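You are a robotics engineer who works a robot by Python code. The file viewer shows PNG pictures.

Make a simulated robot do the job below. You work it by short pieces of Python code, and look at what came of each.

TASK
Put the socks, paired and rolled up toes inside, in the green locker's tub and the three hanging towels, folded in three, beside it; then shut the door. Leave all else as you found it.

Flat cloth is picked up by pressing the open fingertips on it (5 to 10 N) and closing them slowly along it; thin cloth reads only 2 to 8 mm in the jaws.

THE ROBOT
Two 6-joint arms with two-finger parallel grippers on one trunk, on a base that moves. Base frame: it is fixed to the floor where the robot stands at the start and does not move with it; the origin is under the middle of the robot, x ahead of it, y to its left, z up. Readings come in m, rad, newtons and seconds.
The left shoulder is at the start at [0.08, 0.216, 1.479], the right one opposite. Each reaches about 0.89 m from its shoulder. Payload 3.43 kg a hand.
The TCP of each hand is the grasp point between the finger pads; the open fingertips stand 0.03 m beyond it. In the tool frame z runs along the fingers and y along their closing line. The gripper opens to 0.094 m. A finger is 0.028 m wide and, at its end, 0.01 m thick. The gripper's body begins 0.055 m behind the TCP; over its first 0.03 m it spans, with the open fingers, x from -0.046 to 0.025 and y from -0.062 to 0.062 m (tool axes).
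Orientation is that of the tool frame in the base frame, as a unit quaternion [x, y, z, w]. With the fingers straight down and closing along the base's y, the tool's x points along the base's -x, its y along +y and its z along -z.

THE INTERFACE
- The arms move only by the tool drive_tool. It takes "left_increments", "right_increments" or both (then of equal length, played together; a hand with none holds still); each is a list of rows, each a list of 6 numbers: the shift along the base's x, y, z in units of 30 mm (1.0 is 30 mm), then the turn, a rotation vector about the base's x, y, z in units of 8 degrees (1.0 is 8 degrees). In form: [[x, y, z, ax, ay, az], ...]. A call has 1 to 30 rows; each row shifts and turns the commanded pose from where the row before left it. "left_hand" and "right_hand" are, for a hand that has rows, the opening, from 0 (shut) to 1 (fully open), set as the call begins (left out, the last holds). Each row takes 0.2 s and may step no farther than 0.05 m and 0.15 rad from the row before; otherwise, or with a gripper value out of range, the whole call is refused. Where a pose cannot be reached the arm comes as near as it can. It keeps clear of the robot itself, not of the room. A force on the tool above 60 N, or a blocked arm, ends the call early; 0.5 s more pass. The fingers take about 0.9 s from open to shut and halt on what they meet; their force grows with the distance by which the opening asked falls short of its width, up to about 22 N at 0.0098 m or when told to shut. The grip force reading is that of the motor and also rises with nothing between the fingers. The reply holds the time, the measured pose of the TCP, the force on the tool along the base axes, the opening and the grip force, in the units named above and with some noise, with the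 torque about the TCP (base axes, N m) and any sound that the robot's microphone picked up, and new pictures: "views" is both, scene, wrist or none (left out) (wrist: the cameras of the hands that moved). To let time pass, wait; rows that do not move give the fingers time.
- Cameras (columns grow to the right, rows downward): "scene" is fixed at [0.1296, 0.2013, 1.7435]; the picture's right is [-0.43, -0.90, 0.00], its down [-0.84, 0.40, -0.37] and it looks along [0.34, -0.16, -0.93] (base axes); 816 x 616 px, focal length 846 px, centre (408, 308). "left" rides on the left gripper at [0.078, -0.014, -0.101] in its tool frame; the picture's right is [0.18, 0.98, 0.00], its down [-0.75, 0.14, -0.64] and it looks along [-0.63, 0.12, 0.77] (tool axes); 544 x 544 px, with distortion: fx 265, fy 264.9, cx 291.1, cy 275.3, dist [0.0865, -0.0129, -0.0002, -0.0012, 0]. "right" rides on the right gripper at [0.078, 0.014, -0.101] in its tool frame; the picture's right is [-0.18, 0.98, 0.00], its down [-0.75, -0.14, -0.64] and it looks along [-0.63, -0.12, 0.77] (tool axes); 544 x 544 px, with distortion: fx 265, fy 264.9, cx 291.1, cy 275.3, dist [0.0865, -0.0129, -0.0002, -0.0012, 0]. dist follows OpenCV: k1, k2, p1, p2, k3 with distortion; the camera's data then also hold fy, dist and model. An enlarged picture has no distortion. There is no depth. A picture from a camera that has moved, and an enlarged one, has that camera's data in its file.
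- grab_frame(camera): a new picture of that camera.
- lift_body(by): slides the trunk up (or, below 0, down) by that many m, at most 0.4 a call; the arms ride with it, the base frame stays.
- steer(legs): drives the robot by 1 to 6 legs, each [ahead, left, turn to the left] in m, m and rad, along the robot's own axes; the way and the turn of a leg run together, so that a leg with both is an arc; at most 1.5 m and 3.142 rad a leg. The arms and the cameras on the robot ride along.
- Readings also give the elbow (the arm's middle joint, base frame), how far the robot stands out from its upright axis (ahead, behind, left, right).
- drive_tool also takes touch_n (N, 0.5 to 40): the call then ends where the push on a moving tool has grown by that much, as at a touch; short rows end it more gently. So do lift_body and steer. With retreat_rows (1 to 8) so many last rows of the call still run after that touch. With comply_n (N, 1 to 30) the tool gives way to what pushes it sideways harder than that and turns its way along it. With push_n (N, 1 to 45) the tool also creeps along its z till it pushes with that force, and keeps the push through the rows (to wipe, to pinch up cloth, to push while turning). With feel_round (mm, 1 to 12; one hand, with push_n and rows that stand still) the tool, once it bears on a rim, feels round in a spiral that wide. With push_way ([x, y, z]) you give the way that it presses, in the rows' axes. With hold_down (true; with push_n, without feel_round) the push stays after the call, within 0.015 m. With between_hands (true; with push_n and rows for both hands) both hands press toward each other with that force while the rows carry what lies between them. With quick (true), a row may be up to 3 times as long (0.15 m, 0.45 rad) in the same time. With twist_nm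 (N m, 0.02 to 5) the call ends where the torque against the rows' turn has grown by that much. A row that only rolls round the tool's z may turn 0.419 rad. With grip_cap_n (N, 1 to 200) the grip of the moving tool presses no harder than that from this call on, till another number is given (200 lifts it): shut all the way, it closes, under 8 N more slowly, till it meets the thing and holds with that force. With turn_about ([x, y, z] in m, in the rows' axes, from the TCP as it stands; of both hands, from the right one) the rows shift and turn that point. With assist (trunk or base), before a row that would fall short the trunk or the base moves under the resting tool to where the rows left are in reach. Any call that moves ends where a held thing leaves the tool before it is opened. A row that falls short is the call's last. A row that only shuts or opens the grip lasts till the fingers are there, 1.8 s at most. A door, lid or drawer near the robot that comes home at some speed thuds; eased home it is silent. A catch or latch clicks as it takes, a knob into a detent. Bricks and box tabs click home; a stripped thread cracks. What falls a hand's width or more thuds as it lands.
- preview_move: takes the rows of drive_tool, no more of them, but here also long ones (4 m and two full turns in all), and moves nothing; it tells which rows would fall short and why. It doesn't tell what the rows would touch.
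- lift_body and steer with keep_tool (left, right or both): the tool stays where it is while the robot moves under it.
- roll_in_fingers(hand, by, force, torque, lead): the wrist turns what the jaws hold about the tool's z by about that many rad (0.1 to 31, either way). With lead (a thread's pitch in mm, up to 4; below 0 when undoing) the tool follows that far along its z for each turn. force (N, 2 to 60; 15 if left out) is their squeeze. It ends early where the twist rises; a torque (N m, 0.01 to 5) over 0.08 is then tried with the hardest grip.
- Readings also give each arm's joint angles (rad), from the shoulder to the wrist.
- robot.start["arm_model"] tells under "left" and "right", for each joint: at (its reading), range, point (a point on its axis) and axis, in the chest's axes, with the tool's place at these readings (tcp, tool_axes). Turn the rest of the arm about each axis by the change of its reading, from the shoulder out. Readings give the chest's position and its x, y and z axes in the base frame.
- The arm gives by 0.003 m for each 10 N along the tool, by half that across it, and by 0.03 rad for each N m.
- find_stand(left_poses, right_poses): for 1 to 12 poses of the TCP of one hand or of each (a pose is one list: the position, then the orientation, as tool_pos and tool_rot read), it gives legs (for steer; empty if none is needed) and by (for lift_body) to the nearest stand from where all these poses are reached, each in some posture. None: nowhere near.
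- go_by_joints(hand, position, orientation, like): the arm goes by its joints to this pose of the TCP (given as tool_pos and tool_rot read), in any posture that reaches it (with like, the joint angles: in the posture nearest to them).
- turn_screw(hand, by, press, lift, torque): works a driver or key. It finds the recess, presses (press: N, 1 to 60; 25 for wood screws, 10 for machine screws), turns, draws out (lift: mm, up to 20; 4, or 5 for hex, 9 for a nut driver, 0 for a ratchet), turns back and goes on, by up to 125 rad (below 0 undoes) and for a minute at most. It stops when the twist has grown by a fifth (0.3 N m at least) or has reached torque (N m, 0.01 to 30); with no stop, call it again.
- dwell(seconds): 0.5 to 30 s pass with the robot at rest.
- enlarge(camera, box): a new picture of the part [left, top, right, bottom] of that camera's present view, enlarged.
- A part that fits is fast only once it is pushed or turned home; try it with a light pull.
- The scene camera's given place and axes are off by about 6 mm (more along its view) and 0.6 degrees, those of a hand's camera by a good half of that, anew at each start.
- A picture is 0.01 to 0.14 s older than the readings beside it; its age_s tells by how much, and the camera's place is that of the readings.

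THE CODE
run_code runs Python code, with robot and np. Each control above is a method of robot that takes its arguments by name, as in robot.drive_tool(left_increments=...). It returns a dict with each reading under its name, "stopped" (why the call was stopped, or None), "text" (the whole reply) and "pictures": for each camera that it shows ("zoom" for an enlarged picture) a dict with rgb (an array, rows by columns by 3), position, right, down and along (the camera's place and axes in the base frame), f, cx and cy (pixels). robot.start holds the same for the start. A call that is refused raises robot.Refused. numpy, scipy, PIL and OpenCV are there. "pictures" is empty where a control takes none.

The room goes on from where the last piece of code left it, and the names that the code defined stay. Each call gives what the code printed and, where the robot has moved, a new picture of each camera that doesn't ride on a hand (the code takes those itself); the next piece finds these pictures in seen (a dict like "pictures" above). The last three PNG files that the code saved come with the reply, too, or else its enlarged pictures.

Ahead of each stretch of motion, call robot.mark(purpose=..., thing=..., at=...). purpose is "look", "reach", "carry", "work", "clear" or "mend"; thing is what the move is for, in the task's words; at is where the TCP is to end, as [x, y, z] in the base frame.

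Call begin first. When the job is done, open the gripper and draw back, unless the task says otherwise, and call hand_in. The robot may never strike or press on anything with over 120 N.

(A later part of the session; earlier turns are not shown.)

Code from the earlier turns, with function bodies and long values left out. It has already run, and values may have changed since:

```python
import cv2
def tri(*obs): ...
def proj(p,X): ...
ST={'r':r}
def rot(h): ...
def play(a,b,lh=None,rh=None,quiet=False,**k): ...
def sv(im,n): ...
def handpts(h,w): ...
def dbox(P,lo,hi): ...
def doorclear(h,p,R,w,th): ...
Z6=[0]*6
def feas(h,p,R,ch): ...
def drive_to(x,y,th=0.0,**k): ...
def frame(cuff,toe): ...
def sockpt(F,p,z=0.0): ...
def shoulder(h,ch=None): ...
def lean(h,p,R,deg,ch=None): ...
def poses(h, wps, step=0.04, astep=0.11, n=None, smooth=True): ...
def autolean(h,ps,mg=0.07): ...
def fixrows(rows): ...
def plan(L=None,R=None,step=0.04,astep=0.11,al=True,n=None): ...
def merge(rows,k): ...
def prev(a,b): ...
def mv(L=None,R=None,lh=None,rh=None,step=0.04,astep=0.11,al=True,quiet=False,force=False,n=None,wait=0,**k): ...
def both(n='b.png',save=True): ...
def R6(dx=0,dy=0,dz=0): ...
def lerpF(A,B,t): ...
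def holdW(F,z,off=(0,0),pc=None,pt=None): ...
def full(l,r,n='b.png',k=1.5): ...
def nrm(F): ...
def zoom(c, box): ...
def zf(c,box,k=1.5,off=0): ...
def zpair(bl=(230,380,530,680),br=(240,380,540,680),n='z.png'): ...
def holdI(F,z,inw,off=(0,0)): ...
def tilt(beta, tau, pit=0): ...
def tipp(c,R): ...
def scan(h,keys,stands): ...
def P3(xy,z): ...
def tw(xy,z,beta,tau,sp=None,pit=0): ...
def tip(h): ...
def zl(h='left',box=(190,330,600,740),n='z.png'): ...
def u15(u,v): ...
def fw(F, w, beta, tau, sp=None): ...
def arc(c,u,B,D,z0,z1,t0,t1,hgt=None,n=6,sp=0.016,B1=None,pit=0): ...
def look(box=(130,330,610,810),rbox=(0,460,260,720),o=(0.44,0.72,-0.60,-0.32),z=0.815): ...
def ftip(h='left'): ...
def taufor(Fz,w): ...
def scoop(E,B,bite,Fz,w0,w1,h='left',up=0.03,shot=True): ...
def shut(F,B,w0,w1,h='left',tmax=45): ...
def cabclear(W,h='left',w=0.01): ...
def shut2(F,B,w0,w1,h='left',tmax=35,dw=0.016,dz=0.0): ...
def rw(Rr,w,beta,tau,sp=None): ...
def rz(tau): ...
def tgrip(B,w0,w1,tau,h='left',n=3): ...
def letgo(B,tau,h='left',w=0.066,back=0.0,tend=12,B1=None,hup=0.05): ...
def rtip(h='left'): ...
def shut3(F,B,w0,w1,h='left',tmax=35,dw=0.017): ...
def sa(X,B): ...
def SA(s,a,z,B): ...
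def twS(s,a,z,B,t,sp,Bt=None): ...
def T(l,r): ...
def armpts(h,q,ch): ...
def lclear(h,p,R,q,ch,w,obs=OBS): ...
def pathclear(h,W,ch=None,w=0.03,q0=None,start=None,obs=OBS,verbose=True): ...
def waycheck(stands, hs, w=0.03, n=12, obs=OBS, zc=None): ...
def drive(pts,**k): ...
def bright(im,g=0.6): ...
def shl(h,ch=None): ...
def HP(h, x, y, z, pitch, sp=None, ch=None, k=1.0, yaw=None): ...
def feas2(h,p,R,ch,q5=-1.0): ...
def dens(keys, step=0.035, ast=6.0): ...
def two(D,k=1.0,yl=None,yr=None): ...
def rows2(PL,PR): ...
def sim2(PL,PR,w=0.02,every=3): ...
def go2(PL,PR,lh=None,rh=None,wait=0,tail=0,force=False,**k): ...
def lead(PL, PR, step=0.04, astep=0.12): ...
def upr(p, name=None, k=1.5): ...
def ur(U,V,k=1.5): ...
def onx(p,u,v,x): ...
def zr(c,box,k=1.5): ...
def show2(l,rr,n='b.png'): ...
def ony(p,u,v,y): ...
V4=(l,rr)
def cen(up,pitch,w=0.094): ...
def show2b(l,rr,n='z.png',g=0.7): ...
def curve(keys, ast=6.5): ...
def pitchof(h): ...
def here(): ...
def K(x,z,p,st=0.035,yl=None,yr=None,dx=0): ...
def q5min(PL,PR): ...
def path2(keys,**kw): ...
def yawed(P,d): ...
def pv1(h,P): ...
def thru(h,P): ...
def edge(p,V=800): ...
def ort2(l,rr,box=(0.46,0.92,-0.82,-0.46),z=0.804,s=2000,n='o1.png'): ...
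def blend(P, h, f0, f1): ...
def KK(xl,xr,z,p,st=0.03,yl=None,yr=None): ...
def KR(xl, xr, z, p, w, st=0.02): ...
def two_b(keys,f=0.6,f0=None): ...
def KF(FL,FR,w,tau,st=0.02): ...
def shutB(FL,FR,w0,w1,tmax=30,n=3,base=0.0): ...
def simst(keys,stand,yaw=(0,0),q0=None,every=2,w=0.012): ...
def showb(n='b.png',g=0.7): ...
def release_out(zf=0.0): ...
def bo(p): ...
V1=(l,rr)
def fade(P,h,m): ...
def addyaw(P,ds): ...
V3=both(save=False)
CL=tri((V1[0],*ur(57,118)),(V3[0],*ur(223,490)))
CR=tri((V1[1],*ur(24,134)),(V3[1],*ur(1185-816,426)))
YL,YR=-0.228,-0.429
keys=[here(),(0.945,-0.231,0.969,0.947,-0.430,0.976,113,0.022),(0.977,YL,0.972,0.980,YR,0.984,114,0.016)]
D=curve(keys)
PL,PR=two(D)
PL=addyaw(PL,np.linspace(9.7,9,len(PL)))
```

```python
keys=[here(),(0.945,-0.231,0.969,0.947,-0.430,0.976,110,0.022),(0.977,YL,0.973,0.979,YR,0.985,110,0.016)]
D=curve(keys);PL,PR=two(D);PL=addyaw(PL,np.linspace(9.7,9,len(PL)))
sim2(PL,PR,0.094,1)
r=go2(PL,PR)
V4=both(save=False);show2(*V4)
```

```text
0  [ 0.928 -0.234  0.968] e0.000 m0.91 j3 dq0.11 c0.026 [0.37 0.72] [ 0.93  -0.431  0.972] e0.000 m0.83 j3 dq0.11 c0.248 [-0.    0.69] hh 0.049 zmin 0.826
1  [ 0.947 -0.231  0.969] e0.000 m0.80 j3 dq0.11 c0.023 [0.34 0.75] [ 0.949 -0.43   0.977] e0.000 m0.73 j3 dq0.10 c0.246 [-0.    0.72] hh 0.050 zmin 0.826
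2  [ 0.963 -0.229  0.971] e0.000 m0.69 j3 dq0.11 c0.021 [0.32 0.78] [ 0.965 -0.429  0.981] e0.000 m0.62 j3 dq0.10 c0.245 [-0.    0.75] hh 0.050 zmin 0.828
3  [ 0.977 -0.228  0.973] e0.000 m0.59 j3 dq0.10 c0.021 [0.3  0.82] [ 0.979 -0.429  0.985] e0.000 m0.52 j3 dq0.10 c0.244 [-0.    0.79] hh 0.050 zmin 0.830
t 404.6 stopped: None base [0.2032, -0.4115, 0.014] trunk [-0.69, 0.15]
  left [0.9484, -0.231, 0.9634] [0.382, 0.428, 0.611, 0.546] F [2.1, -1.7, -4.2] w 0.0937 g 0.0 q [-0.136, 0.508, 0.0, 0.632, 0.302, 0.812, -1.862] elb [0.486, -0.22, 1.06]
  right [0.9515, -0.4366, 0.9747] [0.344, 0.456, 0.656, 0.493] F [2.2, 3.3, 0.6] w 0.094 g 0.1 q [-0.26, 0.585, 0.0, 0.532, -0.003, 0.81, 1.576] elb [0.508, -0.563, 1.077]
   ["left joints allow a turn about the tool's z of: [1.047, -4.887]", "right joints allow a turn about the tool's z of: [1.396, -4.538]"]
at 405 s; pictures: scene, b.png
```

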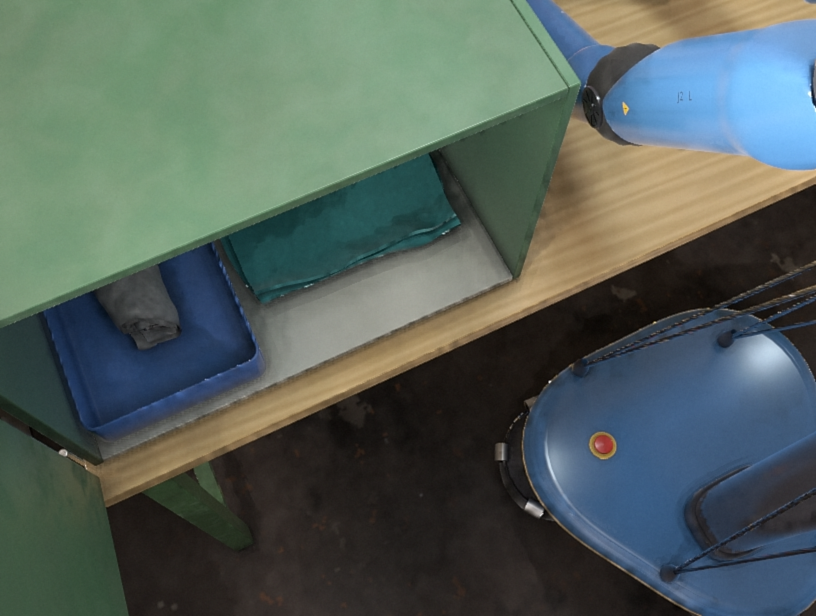

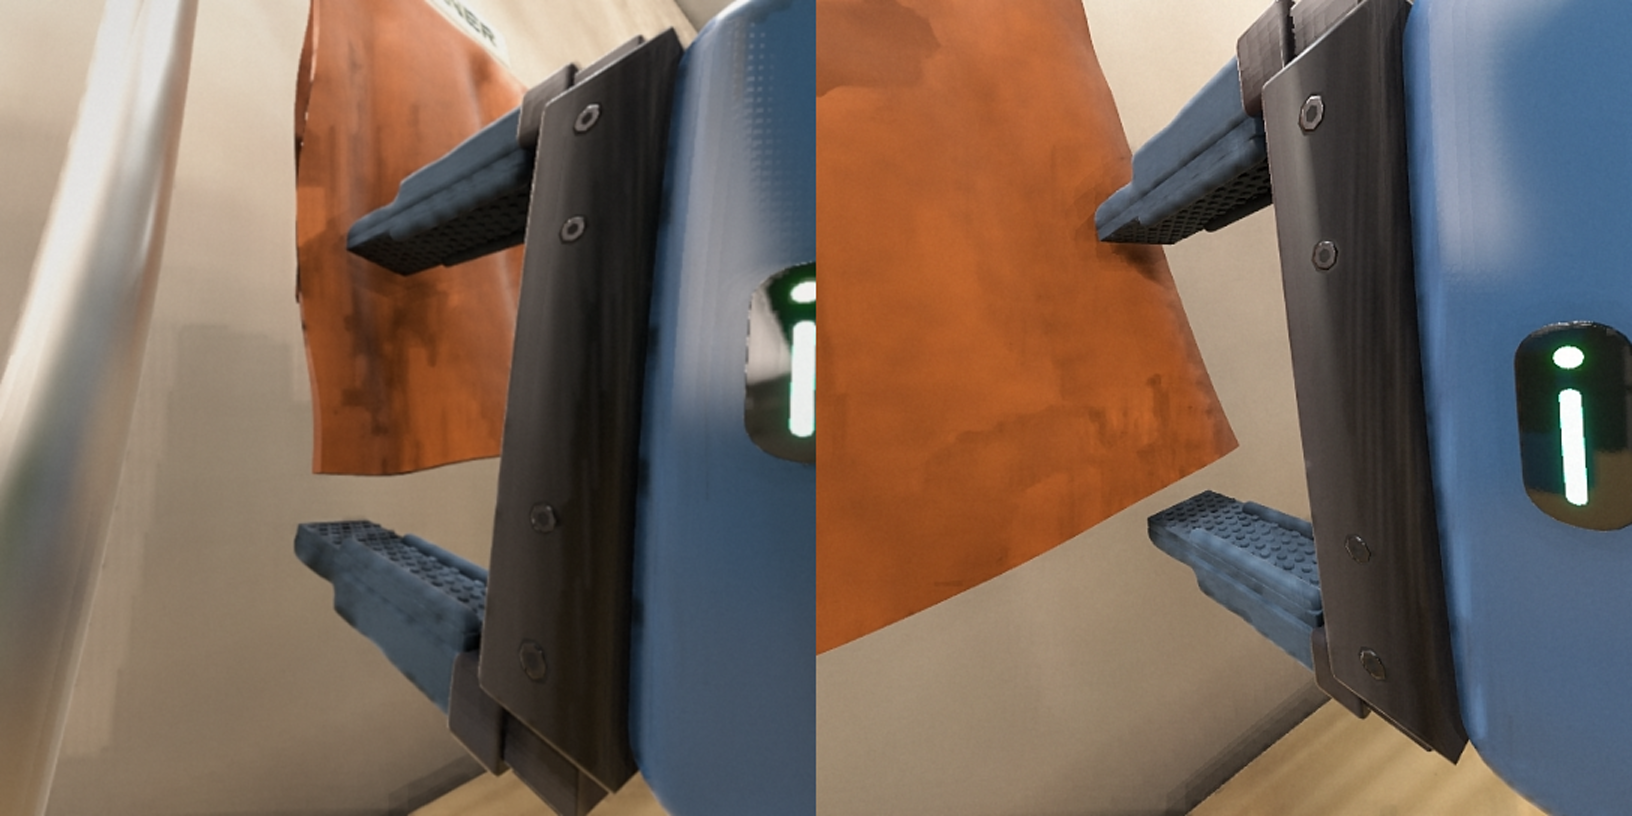

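```python
print(tri((V3[0],*ur(223,490)),(V4[0],*ur(313,473))),tri((V3[1],*ur(369,426)),(V4[1],*ur(1239-816,445))))
for x in (0.955,0.965,0.975,0.985): print(x,np.round(onx(V4[0],*ur(313,473),x),4),np.round(onx(V4[1],*ur(423,445),x),4))
print(tip('left'),tip('right'),rtip('left'),rtip('right'))
```

```text
(array([ 0.9647, -0.2099,  0.9357]), [0.0002, 0.0002]) (array([ 0.9997, -0.4538,  0.9517]), [0.0015, 0.0015])
0.955 [ 0.955  -0.2061  0.9341] [ 0.955  -0.4354  0.9508]
0.965 [ 0.965  -0.21    0.9359] [ 0.965  -0.4393  0.9508]
0.975 [ 0.975  -0.2139  0.9378] [ 0.975  -0.4432  0.9507]
0.985 [ 0.985  -0.2178  0.9396] [ 0.985  -0.4472  0.9506]
[ 0.9764 -0.2278  0.9737] [ 0.9785 -0.4288  0.9851] [ 0.9923 -0.226   0.9296] [ 0.9942 -0.4242  0.941 ]
at 405 s; pictures: none, as the robot has not moved
```

```python
for h,p,pts in (('right',V4[1],[(1148-816,517),(1207-816,491)]),('left',V4[0],[(298,526),(366,520)])):
    R=rot(h);c=rtip(h)
    for s in (1,-1):
        X=c+s*0.014*R.apply([1,0,0]);uv=proj(p,X)[0];print(h,np.round(X,4),'->',np.round([(uv[1]+.5)*1.5-.5,(543-uv[0]+.5)*1.5-.5],1))
    for U,V in pts: print('   ',np.round(onx(p,*ur(U,V),c[0]),4))
    print('cam',p['position'])
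a=zr('right',(250,160,530,600));b=zr('left',(240,180,520,620))
sv(np.hstack([cv2.resize(bright(np.rot90(x['rgb'],1).copy(),0.8),(700,1100),interpolation=cv2.INTER_CUBIC) for x in (b,a)]),'z.png')
l,rr=both(save=False);print(np.abs(rr['rgb'].astype(int)-V4[1]['rgb']).mean())
```

```text
right [ 0.9903 -0.4108  0.9411] -> [342.2 505.3]
right [ 0.9981 -0.4377  0.941 ] -> [400.8 478.6]
    [ 0.9942 -0.4066  0.9384]
    [ 0.9942 -0.431   0.9384]
cam [ 0.8341 -0.3879  0.952 ]
left [ 0.9908 -0.2121  0.9296] -> [289.9 506.1]
left [ 0.9939 -0.24    0.9296] -> [359.4 504.1]
    [ 0.9923 -0.2157  0.9233]
    [ 0.9923 -0.2417  0.9237]
cam [ 0.8494 -0.1648  0.9148]
2.770711685409458
at 405 s; pictures: z.png
```

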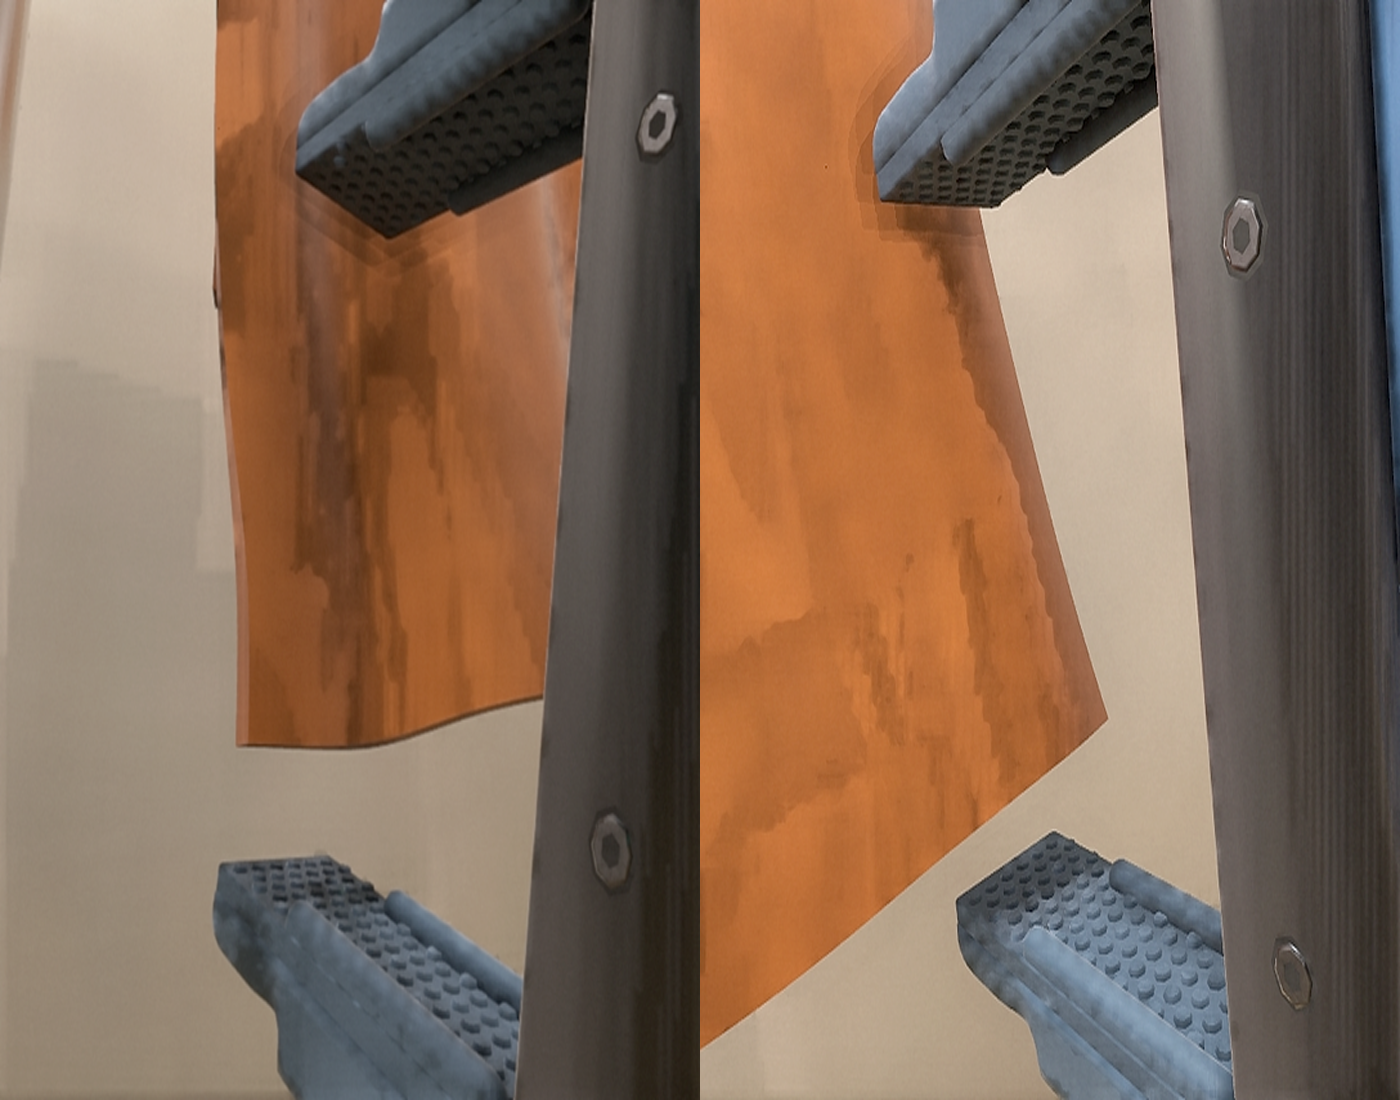

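```python
D=[np.array((0.977,YL,0.978,0.981,YR,0.993,111.5)),np.array((0.977,YL,0.981,0.982,YR,1.001,113))]
PL,PR=two(D);PL=addyaw(PL,[9,9])
sim2(PL,PR,0.094,1)
r=go2(PL,PR)
V5=both(save=False)
a=zr('right',(250,160,530,600));b=zr('left',(240,180,520,620))
sv(np.hstack([cv2.resize(bright(np.rot90(x['rgb'],1).copy(),0.8),(700,1100),interpolation=cv2.INTER_CUBIC) for x in (b,a)]),'z.png')
```

```text
0  [ 0.977 -0.228  0.978] e0.000 m0.55 j3 dq0.05 c0.021 [0.28 0.86] [ 0.981 -0.429  0.993] e0.000 m0.48 j3 dq0.02 c0.243 [0.   0.83] hh 0.050 zmin 0.829
1  [ 0.977 -0.228  0.981] e0.000 m0.49 j3 dq0.06 c0.021 [0.26 0.92] [ 0.982 -0.429  1.001] e0.000 m0.46 j3 dq0.03 c0.243 [-0.    0.86] hh 0.050 zmin 0.826
t 407.0 stopped: None base [0.2032, -0.4115, 0.014] trunk [-0.69, 0.15]
  left [0.9508, -0.2308, 0.9682] [0.366, 0.413, 0.621, 0.557] F [2.5, 0.3, -4.0] w 0.0937 g 0.0 q [-0.134, 0.572, 0.0, 0.496, 0.265, 0.93, -1.817] elb [0.504, -0.222, 1.074]
  right [0.9556, -0.4365, 0.9896] [0.335, 0.441, 0.663, 0.503] F [0.4, 3.5, 1.5] w 0.094 g 0.2 q [-0.262, 0.606, 0.0, 0.518, 0.009, 0.845, 1.564] elb [0.513, -0.562, 1.081]
   ["left joints allow a turn about the tool's z of: [1.047, -4.712]", "right joints allow a turn about the tool's z of: [1.396, -4.538]"]
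at 407 s; pictures: scene, z.png
```

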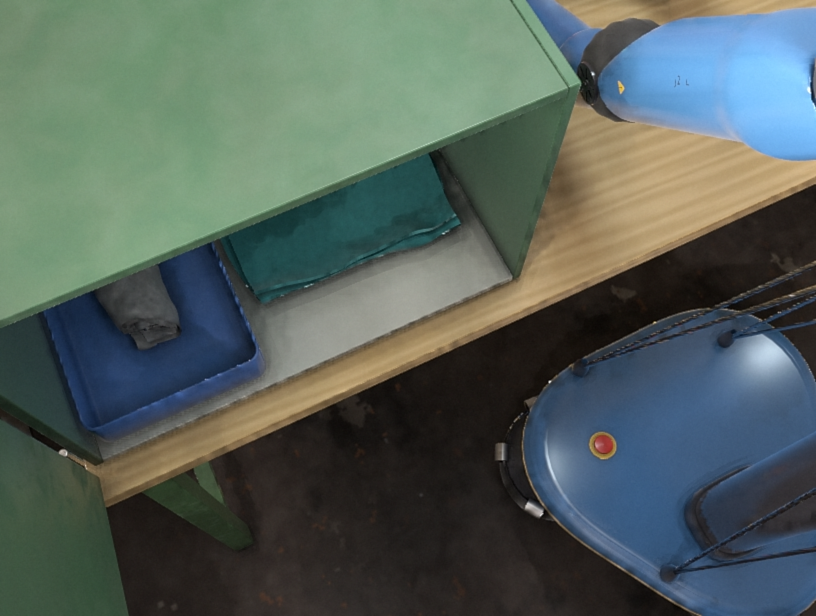

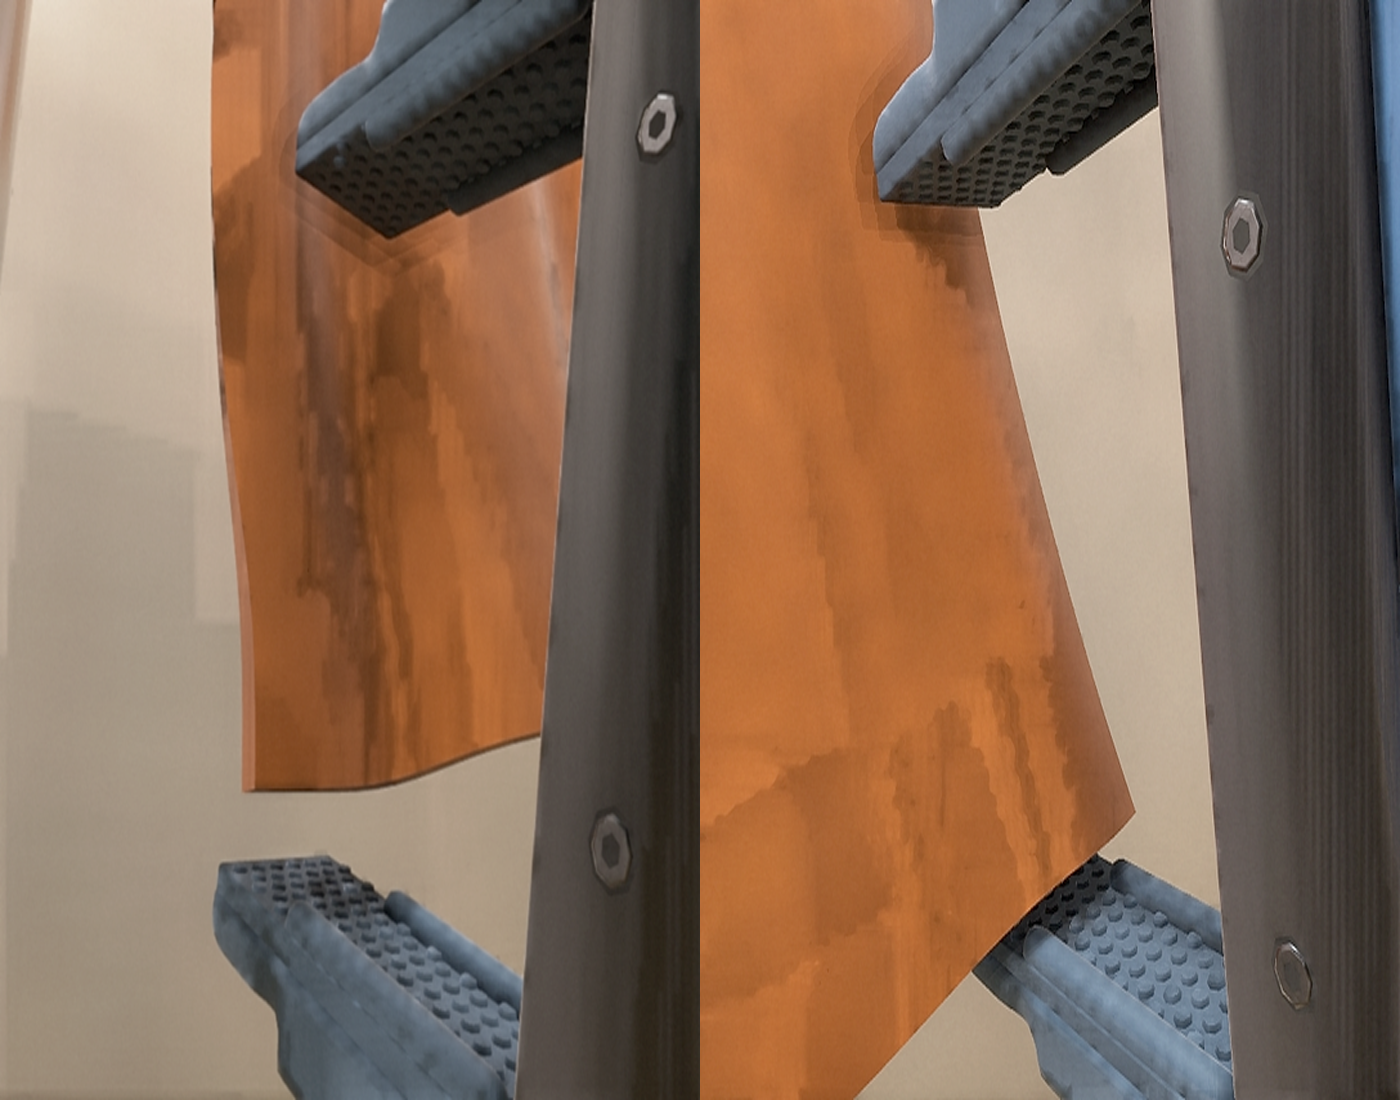

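```python
a=[Z6,Z6]+[[0,0,-0.002/0.03,0,0,0]]*3+[Z6];b=[Z6,Z6]+[[0,0,-0.0037/0.03,0,0,0]]*3+[Z6]
r=play(a,b,0.0,0.0)
V6=showb()
```

```text
t 412.6 stopped: None base [0.2032, -0.4115, 0.014] trunk [-0.69, 0.15]
  left [0.9515, -0.2307, 0.963] [0.368, 0.41, 0.622, 0.557] F [4.6, -2.0, -2.1] w 0.0083 g 22.1 q [-0.133, 0.632, 0.0, 0.358, 0.244, 1.009, -1.794] elb [0.52, -0.223, 1.088]
  right [0.9549, -0.4369, 0.9775] [0.336, 0.441, 0.663, 0.503] F [0.7, 1.2, 3.0] w 0.007 g 22.1 q [-0.26, 0.761, 0.0, 0.152, 0.007, 1.051, 1.566] elb [0.552, -0.551, 1.122]
   ["left joints allow a turn about the tool's z of: [1.222, -4.712]", "right joints allow a turn about the tool's z of: [1.396, -4.538]"]
at 413 s; pictures: scene, b.png
```

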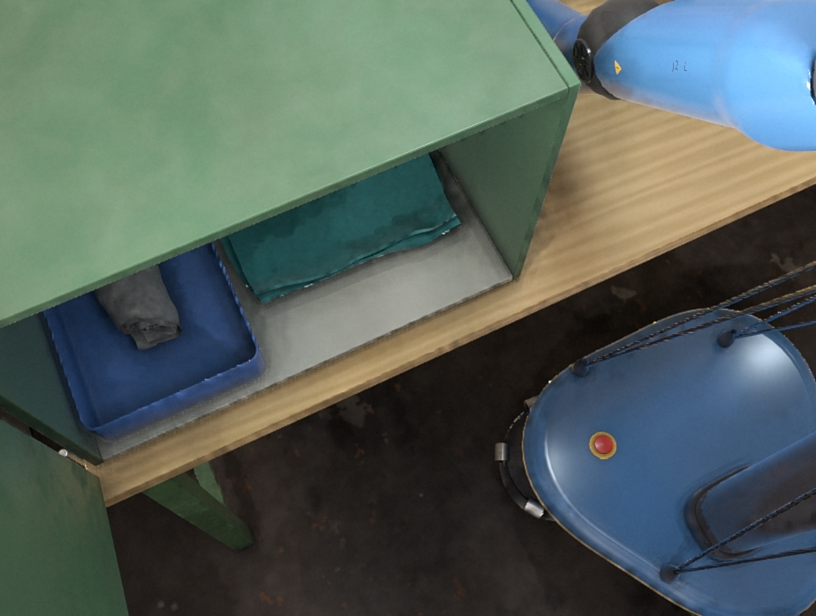

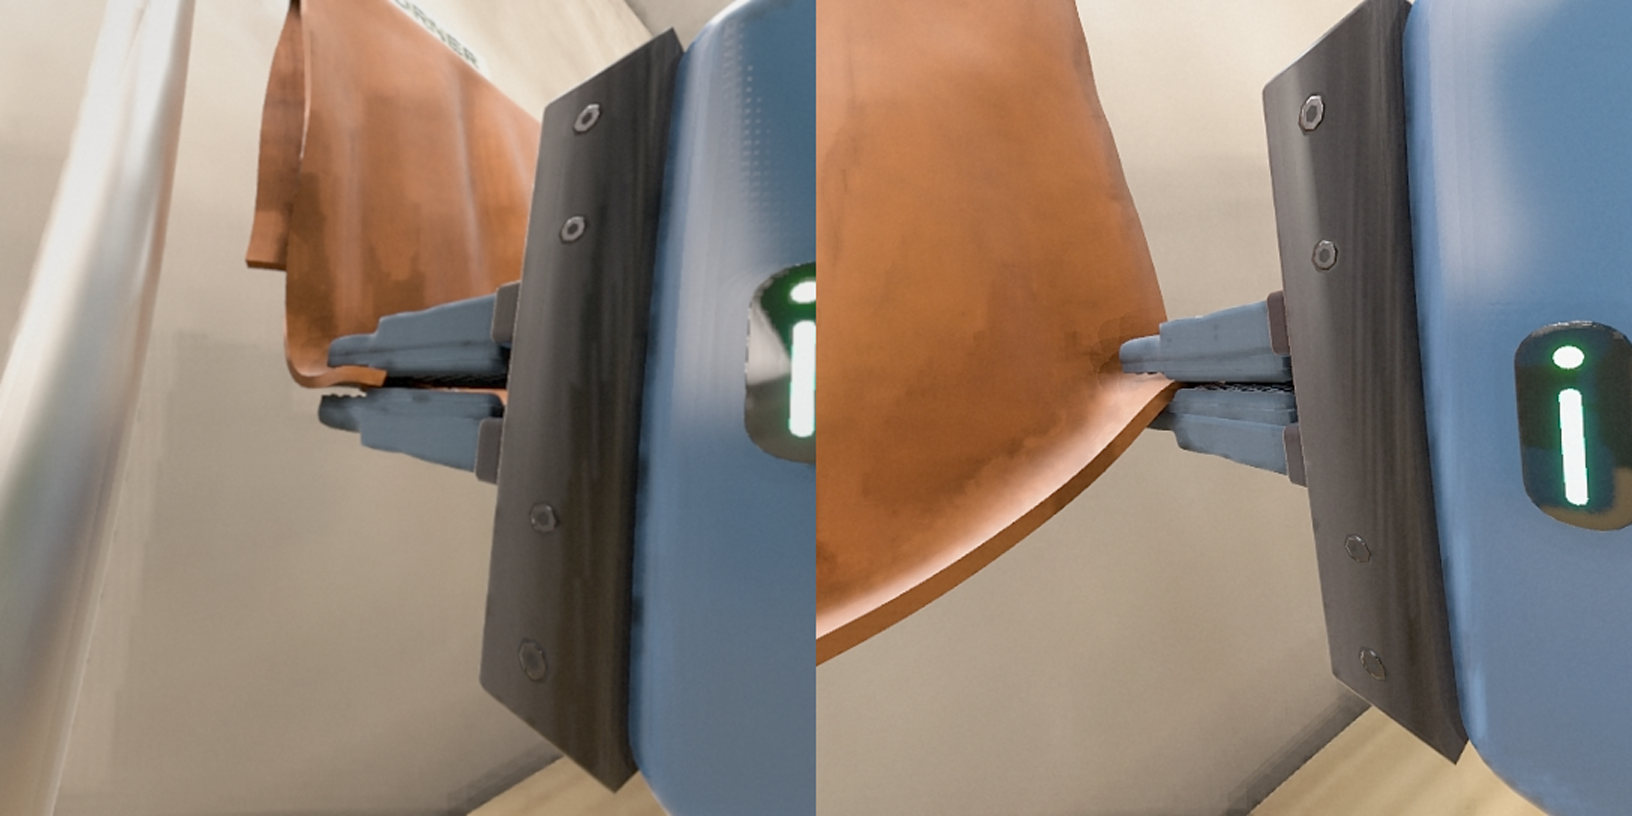

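```python
sp=tip('left')[1]-tip('right')[1];print(sp,here())
def KY(x,z,p,yl,st=0.035): return K(x,z,p,st,yl,yl-sp)
best=None
for f in [1,1.04,0.96,1.08,0.92,1.13,0.87]:
    keys=[here(),KY(0.925,1.00,104,-0.247,.022*f),KY(0.845,1.12,92,-0.272,.035*f),KY(0.815,1.30,86,-0.28,.04*f),KY(0.79,1.50,92,-0.29,.04*f),KY(0.745,1.72,106,-0.30,.035*f)]
    PL,PR=two(curve(keys,ast=6.5*f));PL=addyaw(PL,[7,4.5,2,0.5]+[0]*(len(PL)-4));m=q5min(PL,PR);print(f,m,len(PL))
    if best is None or m>best[0]: best=(m,PL,PR)
m,PL,PR=best
sim2(PL,PR,0.01,1)
```

```text
0.20179783543326488 (np.float64(0.9789179464092091), np.float64(-0.2276993314392444), np.float64(0.9748005170602914), np.float64(0.9815766604497203), np.float64(-0.4294971668725093), np.float64(0.989056550044752), np.float64(112.91021915698747))
1 0.026284544831413008 24
1.04 0.06831482386471369 23
0.96 0.012123394338504113 25
1.08 0.09658354976283272 22
0.92 0.047671066644893914 26
1.13 0.05782675995519369 21
0.87 0.08027916872636695 27
0  [ 0.959 -0.235  0.98 ] e0.000 m0.81 j3 dq0.49 c0.022 [0.27 0.69] [ 0.961 -0.437  0.991] e1.146 m0.00 j1 dq1.40 c0.251 [0.   2.01] hh 0.057 zmin 0.839
1  [ 0.939 -0.242  0.99 ] e0.000 m1.08 j3 dq0.27 c0.023 [0.25 0.48] [ 0.94  -0.444  0.995] e1.146 m0.00 j1 dq0.16 c0.259 [-0.05  2.01] hh 0.066 zmin 0.864
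2  [ 0.919 -0.249  1.004] e0.000 m1.23 j3 dq0.22 c0.021 [0.18 0.3 ] [ 0.919 -0.451  1.003] e1.139 m0.00 j1 dq0.26 c0.266 [0.2  2.01] hh 0.074 zmin 0.891
3  [ 0.897 -0.256  1.028] e0.000 m1.01 j3 dq0.22 c0.022 [0.15 0.1 ] [ 0.896 -0.458  1.024] e0.942 m0.00 j1 dq2.28 c0.274 [2.48 1.26] hh 0.080 zmin 0.927
4  [ 0.874 -0.263  1.059] e0.000 m0.80 j3 dq0.21 c0.025 [ 0.   -0.11] [ 0.874 -0.465  1.056] e1.078 m0.00 j1 dq4.09 c0.281 [-1.6   2.01] hh 0.083 zmin 0.975
5  [ 0.854 -0.269  1.095] e0.000 m0.61 j3 dq0.20 c0.029 [-0.   -0.32] [ 0.854 -0.471  1.094] e0.830 m0.00 j1 dq2.81 c0.287 [-1.15  1.13] hh 0.085 zmin 1.023
6  [ 0.842 -0.273  1.131] e0.000 m0.48 j3 dq0.18 c0.031 [-0.  -0.5] [ 0.842 -0.475  1.131] e0.676 m0.00 j1 dq0.79 c0.291 [-1.94  1.67] hh 0.086 zmin 1.065
7  [ 0.834 -0.275  1.169] e0.000 m0.36 j3 dq0.19 c0.032 [-0.   -0.69] [ 0.834 -0.477  1.169] e0.815 m0.00 j1 dq0.93 c0.293 [-1.01  1.62] hh 0.087 zmin 1.108
8  [ 0.827 -0.277  1.211] e0.000 m0.27 j3 dq0.20 c0.033 [-0.  -0.9] [ 0.827 -0.478  1.211] e0.617 m0.00 j1 dq0.81 c0.296 [-1.82  1.2 ] hh 0.087 zmin 1.153
9  [ 0.821 -0.278  1.255] e0.000 m0.19 j3 dq0.20 c0.052 [-0.  -1.1] [ 0.821 -0.48   1.255] e0.712 m0.00 j1 dq0.67 c0.306 [-1.28  1.88] hh 0.088 zmin 1.198
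10  [ 0.815 -0.28   1.298] e0.000 m0.15 j3 dq0.17 c0.045 [-0.   -1.27] [ 0.815 -0.482  1.298] e0.596 m0.00 j1 dq0.75 c0.321 [-1.48  1.12] hh 0.088 zmin 1.242
11  [ 0.81  -0.282  1.339] e0.000 m0.12 j3 dq0.14 c0.046 [-0.   -1.41] [ 0.81  -0.484  1.339] e0.598 m0.00 j1 dq0.68 c0.340 [-1.52  1.8 ] hh 0.089 zmin 1.283
12  [ 0.805 -0.284  1.382] e0.000 m0.11 j3 dq0.12 c0.047 [-0.   -1.53] [ 0.805 -0.486  1.382] e0.558 m0.00 j1 dq0.55 c0.363 [-1.33  1.25] hh 0.089 zmin 1.324
13  [ 0.8   -0.286  1.424] e0.000 m0.11 j3 dq0.12 c0.050 [-0.   -1.62] [ 0.8   -0.488  1.424] e0.517 m0.00 j1 dq0.40 c0.387 [-1.56  1.66] hh 0.090 zmin 1.364
14  [ 0.795 -0.288  1.465] e0.000 m0.13 j3 dq0.12 c0.059 [-0.   -1.69] [ 0.795 -0.49   1.465] e0.502 m0.00 j1 dq0.28 c0.413 [-1.33  1.37] hh 0.091 zmin 1.402
15  [ 0.789 -0.29   1.505] e0.000 m0.16 j3 dq0.11 c0.069 [-0.   -1.75] [ 0.789 -0.492  1.505] e0.466 m0.00 j1 dq0.19 c0.439 [-1.51  1.57] hh 0.091 zmin 1.437
16  [ 0.783 -0.292  1.543] e0.000 m0.19 j3 dq0.10 c0.083 [-0.   -1.79] [ 0.783 -0.494  1.543] e0.450 m0.00 j1 dq0.15 c0.466 [-1.36  1.43] hh 0.092 zmin 1.470
17  [ 0.776 -0.294  1.58 ] e0.000 m0.20 j5 dq0.10 c0.099 [-0.   -1.81] [ 0.776 -0.496  1.58 ] e0.430 m0.00 j1 dq0.09 c0.492 [-1.45  1.53] hh 0.092 zmin 1.502
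18  [ 0.769 -0.295  1.617] e0.000 m0.19 j5 dq0.09 c0.116 [-0.   -1.82] [ 0.769 -0.497  1.617] e0.411 m0.00 j1 dq0.06 c0.506 [-1.39  1.47] hh 0.093 zmin 1.528
19  [ 0.761 -0.297  1.652] e0.000 m0.19 j5 dq0.08 c0.131 [-0.   -1.81] [ 0.761 -0.499  1.652] e0.401 m0.00 j1 dq0.05 c0.506 [-1.41  1.51] hh 0.093 zmin 1.552
20  [ 0.753 -0.299  1.687] e0.000 m0.21 j5 dq0.07 c0.142 [-0.   -1.79] [ 0.753 -0.5    1.687] e0.387 m0.00 j1 dq0.02 c0.506 [-1.39  1.49] hh 0.093 zmin 1.574
21  [ 0.745 -0.3    1.72 ] e0.000 m0.24 j5 dq0.07 c0.151 [-0.   -1.77] [ 0.745 -0.502  1.72 ] e0.382 m0.00 j1 dq0.02 c0.506 [-1.38  1.51] hh 0.093 zmin 1.595
at 413 s; pictures: none, as the robot has not moved
```

```python
def qs(h):
    q=np.array(ST['r'][h+'_joint angles'],float)
    if q[3]<0.6: d=0.6-q[3];q[3]+=d;q[1]-=0.45*d;q[5]-=0.55*d
    return q
best=None
for f in [1,1.04,0.96,1.08,0.92,1.13,0.87]:
    keys=[here(),KY(0.925,1.00,104,-0.247,.022*f),KY(0.845,1.12,92,-0.272,.035*f),KY(0.815,1.30,86,-0.28,.04*f),KY(0.79,1.50,92,-0.29,.04*f),KY(0.745,1.72,106,-0.30,.035*f)]
    PL,PR=two(curve(keys,ast=6.5*f));PL=addyaw(PL,[7,4.5,1.5,0]+[0]*(len(PL)-4));m=q5min(PL,PR);print(f,m,len(PL))
    if best is None or m>best[0]: best=(m,PL,PR)
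m,PL,PR=best
sim2(PL,PR,0.01,1)
PL=thru('left',PL);PR=thru('right',PR)
```

```text
1 0.009074943439707193 24
1.04 0.05277423521957179 23
0.96 0.012163029369619835 25
1.08 0.0956010083245419 22
0.92 0.04761257114147273 26
1.13 0.05607631562072419 21
0.87 0.07604176750858456 27
0  [ 0.959 -0.235  0.98 ] e0.000 m0.81 j3 dq0.24 c0.022 [0.27 0.69] [ 0.961 -0.437  0.991] e0.000 m0.77 j3 dq0.21 c0.251 [0.   0.66] hh 0.057 zmin 0.839
1  [ 0.939 -0.242  0.99 ] e0.000 m1.08 j3 dq0.27 c0.023 [0.25 0.48] [ 0.94  -0.444  0.995] e0.000 m1.03 j3 dq0.26 c0.259 [0.   0.47] hh 0.066 zmin 0.864
2  [ 0.919 -0.249  1.004] e0.000 m1.23 j3 dq0.22 c0.020 [0.14 0.29] [ 0.919 -0.451  1.003] e0.000 m1.23 j3 dq0.20 c0.266 [0.   0.31] hh 0.075 zmin 0.891
3  [ 0.897 -0.256  1.028] e0.000 m1.01 j3 dq0.22 c0.020 [0.01 0.1 ] [ 0.896 -0.458  1.024] e0.000 m1.07 j3 dq0.23 c0.274 [0.   0.12] hh 0.081 zmin 0.927
4  [ 0.874 -0.263  1.059] e0.000 m0.80 j3 dq0.21 c0.025 [ 0.   -0.11] [ 0.874 -0.465  1.056] e0.000 m0.84 j3 dq0.23 c0.281 [ 0.  -0.1] hh 0.083 zmin 0.975
5  [ 0.854 -0.269  1.095] e0.000 m0.61 j3 dq0.20 c0.029 [-0.   -0.32] [ 0.854 -0.471  1.094] e0.000 m0.64 j3 dq0.21 c0.287 [-0.   -0.31] hh 0.085 zmin 1.023
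6  [ 0.842 -0.273  1.131] e0.000 m0.48 j3 dq0.18 c0.031 [-0.  -0.5] [ 0.842 -0.475  1.131] e0.000 m0.50 j3 dq0.19 c0.291 [-0.  -0.5] hh 0.086 zmin 1.065
7  [ 0.834 -0.275  1.169] e0.000 m0.36 j3 dq0.19 c0.032 [-0.   -0.69] [ 0.834 -0.477  1.169] e0.000 m0.38 j3 dq0.19 c0.293 [-0.   -0.69] hh 0.087 zmin 1.108
8  [ 0.827 -0.277  1.211] e0.000 m0.27 j3 dq0.20 c0.033 [-0.  -0.9] [ 0.827 -0.478  1.211] e0.000 m0.29 j3 dq0.20 c0.296 [-0.   -0.89] hh 0.087 zmin 1.153
9  [ 0.821 -0.278  1.255] e0.000 m0.19 j3 dq0.20 c0.052 [-0.  -1.1] [ 0.821 -0.48   1.255] e0.000 m0.21 j3 dq0.20 c0.306 [-0.   -1.09] hh 0.088 zmin 1.198
10  [ 0.815 -0.28   1.298] e0.000 m0.15 j3 dq0.17 c0.045 [-0.   -1.27] [ 0.815 -0.482  1.298] e0.000 m0.16 j3 dq0.17 c0.321 [-0.   -1.26] hh 0.088 zmin 1.242
11  [ 0.81  -0.282  1.339] e0.000 m0.12 j3 dq0.14 c0.046 [-0.   -1.41] [ 0.81  -0.484  1.339] e0.000 m0.13 j3 dq0.14 c0.340 [-0.  -1.4] hh 0.089 zmin 1.283
12  [ 0.805 -0.284  1.382] e0.000 m0.11 j3 dq0.12 c0.047 [-0.   -1.53] [ 0.805 -0.486  1.382] e0.000 m0.12 j3 dq0.12 c0.363 [-0.   -1.52] hh 0.089 zmin 1.324
13  [ 0.8   -0.286  1.424] e0.000 m0.11 j3 dq0.12 c0.050 [-0.   -1.62] [ 0.8   -0.488  1.424] e0.000 m0.12 j3 dq0.12 c0.380 [-0.   -1.61] hh 0.090 zmin 1.364
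14  [ 0.795 -0.288  1.465] e0.000 m0.13 j3 dq0.12 c0.059 [-0.   -1.69] [ 0.795 -0.49   1.465] e0.000 m0.14 j3 dq0.12 c0.373 [-0.   -1.68] hh 0.091 zmin 1.402
15  [ 0.789 -0.29   1.505] e0.000 m0.16 j3 dq0.11 c0.069 [-0.   -1.75] [ 0.789 -0.492  1.505] e0.000 m0.16 j3 dq0.11 c0.368 [-0.   -1.74] hh 0.091 zmin 1.437
16  [ 0.783 -0.292  1.543] e0.000 m0.19 j3 dq0.10 c0.083 [-0.   -1.79] [ 0.783 -0.494  1.543] e0.000 m0.19 j3 dq0.10 c0.365 [-0.   -1.79] hh 0.092 zmin 1.470
17  [ 0.776 -0.294  1.58 ] e0.000 m0.20 j5 dq0.10 c0.099 [-0.   -1.81] [ 0.776 -0.496  1.58 ] e0.000 m0.20 j5 dq0.10 c0.365 [-0.   -1.81] hh 0.092 zmin 1.502
18  [ 0.769 -0.295  1.617] e0.000 m0.19 j5 dq0.09 c0.116 [-0.   -1.82] [ 0.769 -0.497  1.617] e0.000 m0.19 j5 dq0.09 c0.369 [-0.   -1.82] hh 0.093 zmin 1.528
19  [ 0.761 -0.297  1.652] e0.000 m0.19 j5 dq0.08 c0.131 [-0.   -1.81] [ 0.761 -0.499  1.652] e0.000 m0.19 j5 dq0.08 c0.375 [-0.   -1.82] hh 0.093 zmin 1.552
20  [ 0.753 -0.299  1.687] e0.000 m0.21 j5 dq0.07 c0.142 [-0.   -1.79] [ 0.753 -0.5    1.687] e0.000 m0.21 j5 dq0.07 c0.382 [-0.  -1.8] hh 0.093 zmin 1.574
21  [ 0.745 -0.3    1.72 ] e0.000 m0.24 j5 dq0.07 c0.151 [-0.   -1.77] [ 0.745 -0.502  1.72 ] e0.000 m0.23 j5 dq0.07 c0.390 [-0.   -1.77] hh 0.093 zmin 1.595
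left yaw window -0.45 0.15
right yaw window -0.45 0.15
at 413 s; pictures: scene
```

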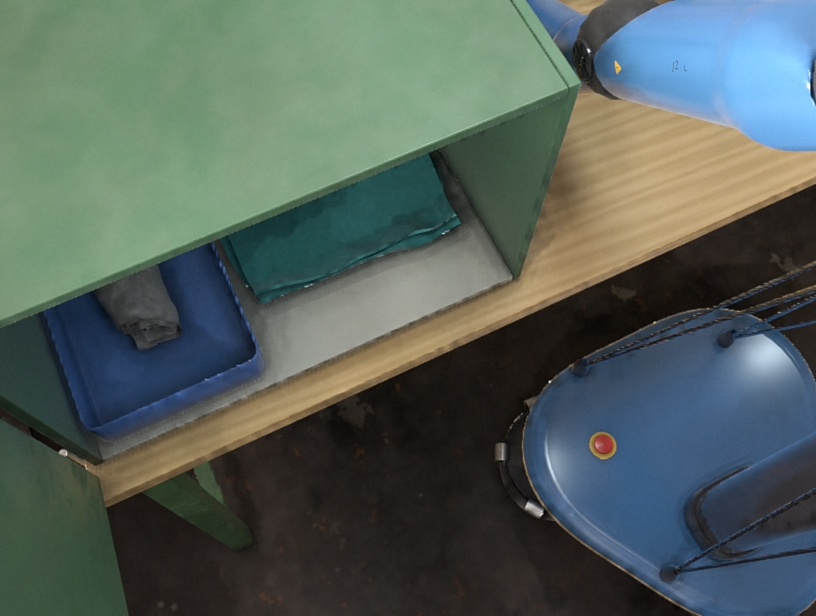

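```python
robot.mark(purpose='carry',thing='orange towel',at=[0.72,-0.30,1.71])
r=go2(PL,PR)
V7=showb()
```

```text
t 418.6 stopped: None base [0.2031, -0.4115, 0.014] trunk [-0.69, 0.15]
  left [0.7147, -0.2935, 1.7115] [0.471, 0.376, 0.499, 0.623] F [1.5, -0.7, -5.2] w 0.0079 g 21.8 q [-0.237, 1.463, 0.0, 2.157, 0.0, -1.773, -1.573] elb [0.634, -0.275, 1.357]
  right [0.7167, -0.5093, 1.7129] [0.364, 0.478, 0.636, 0.485] F [0.8, 3.5, -1.7] w 0.0069 g 22.0 q [-0.246, 1.464, 0.0, 2.157, 0.005, -1.768, 1.573] elb [0.638, -0.532, 1.357]
   ["left joints allow a turn about the tool's z of: [1.396, -4.538]", "right joints allow a turn about the tool's z of: [1.396, -4.538]"]
at 419 s; pictures: scene, b.png
```

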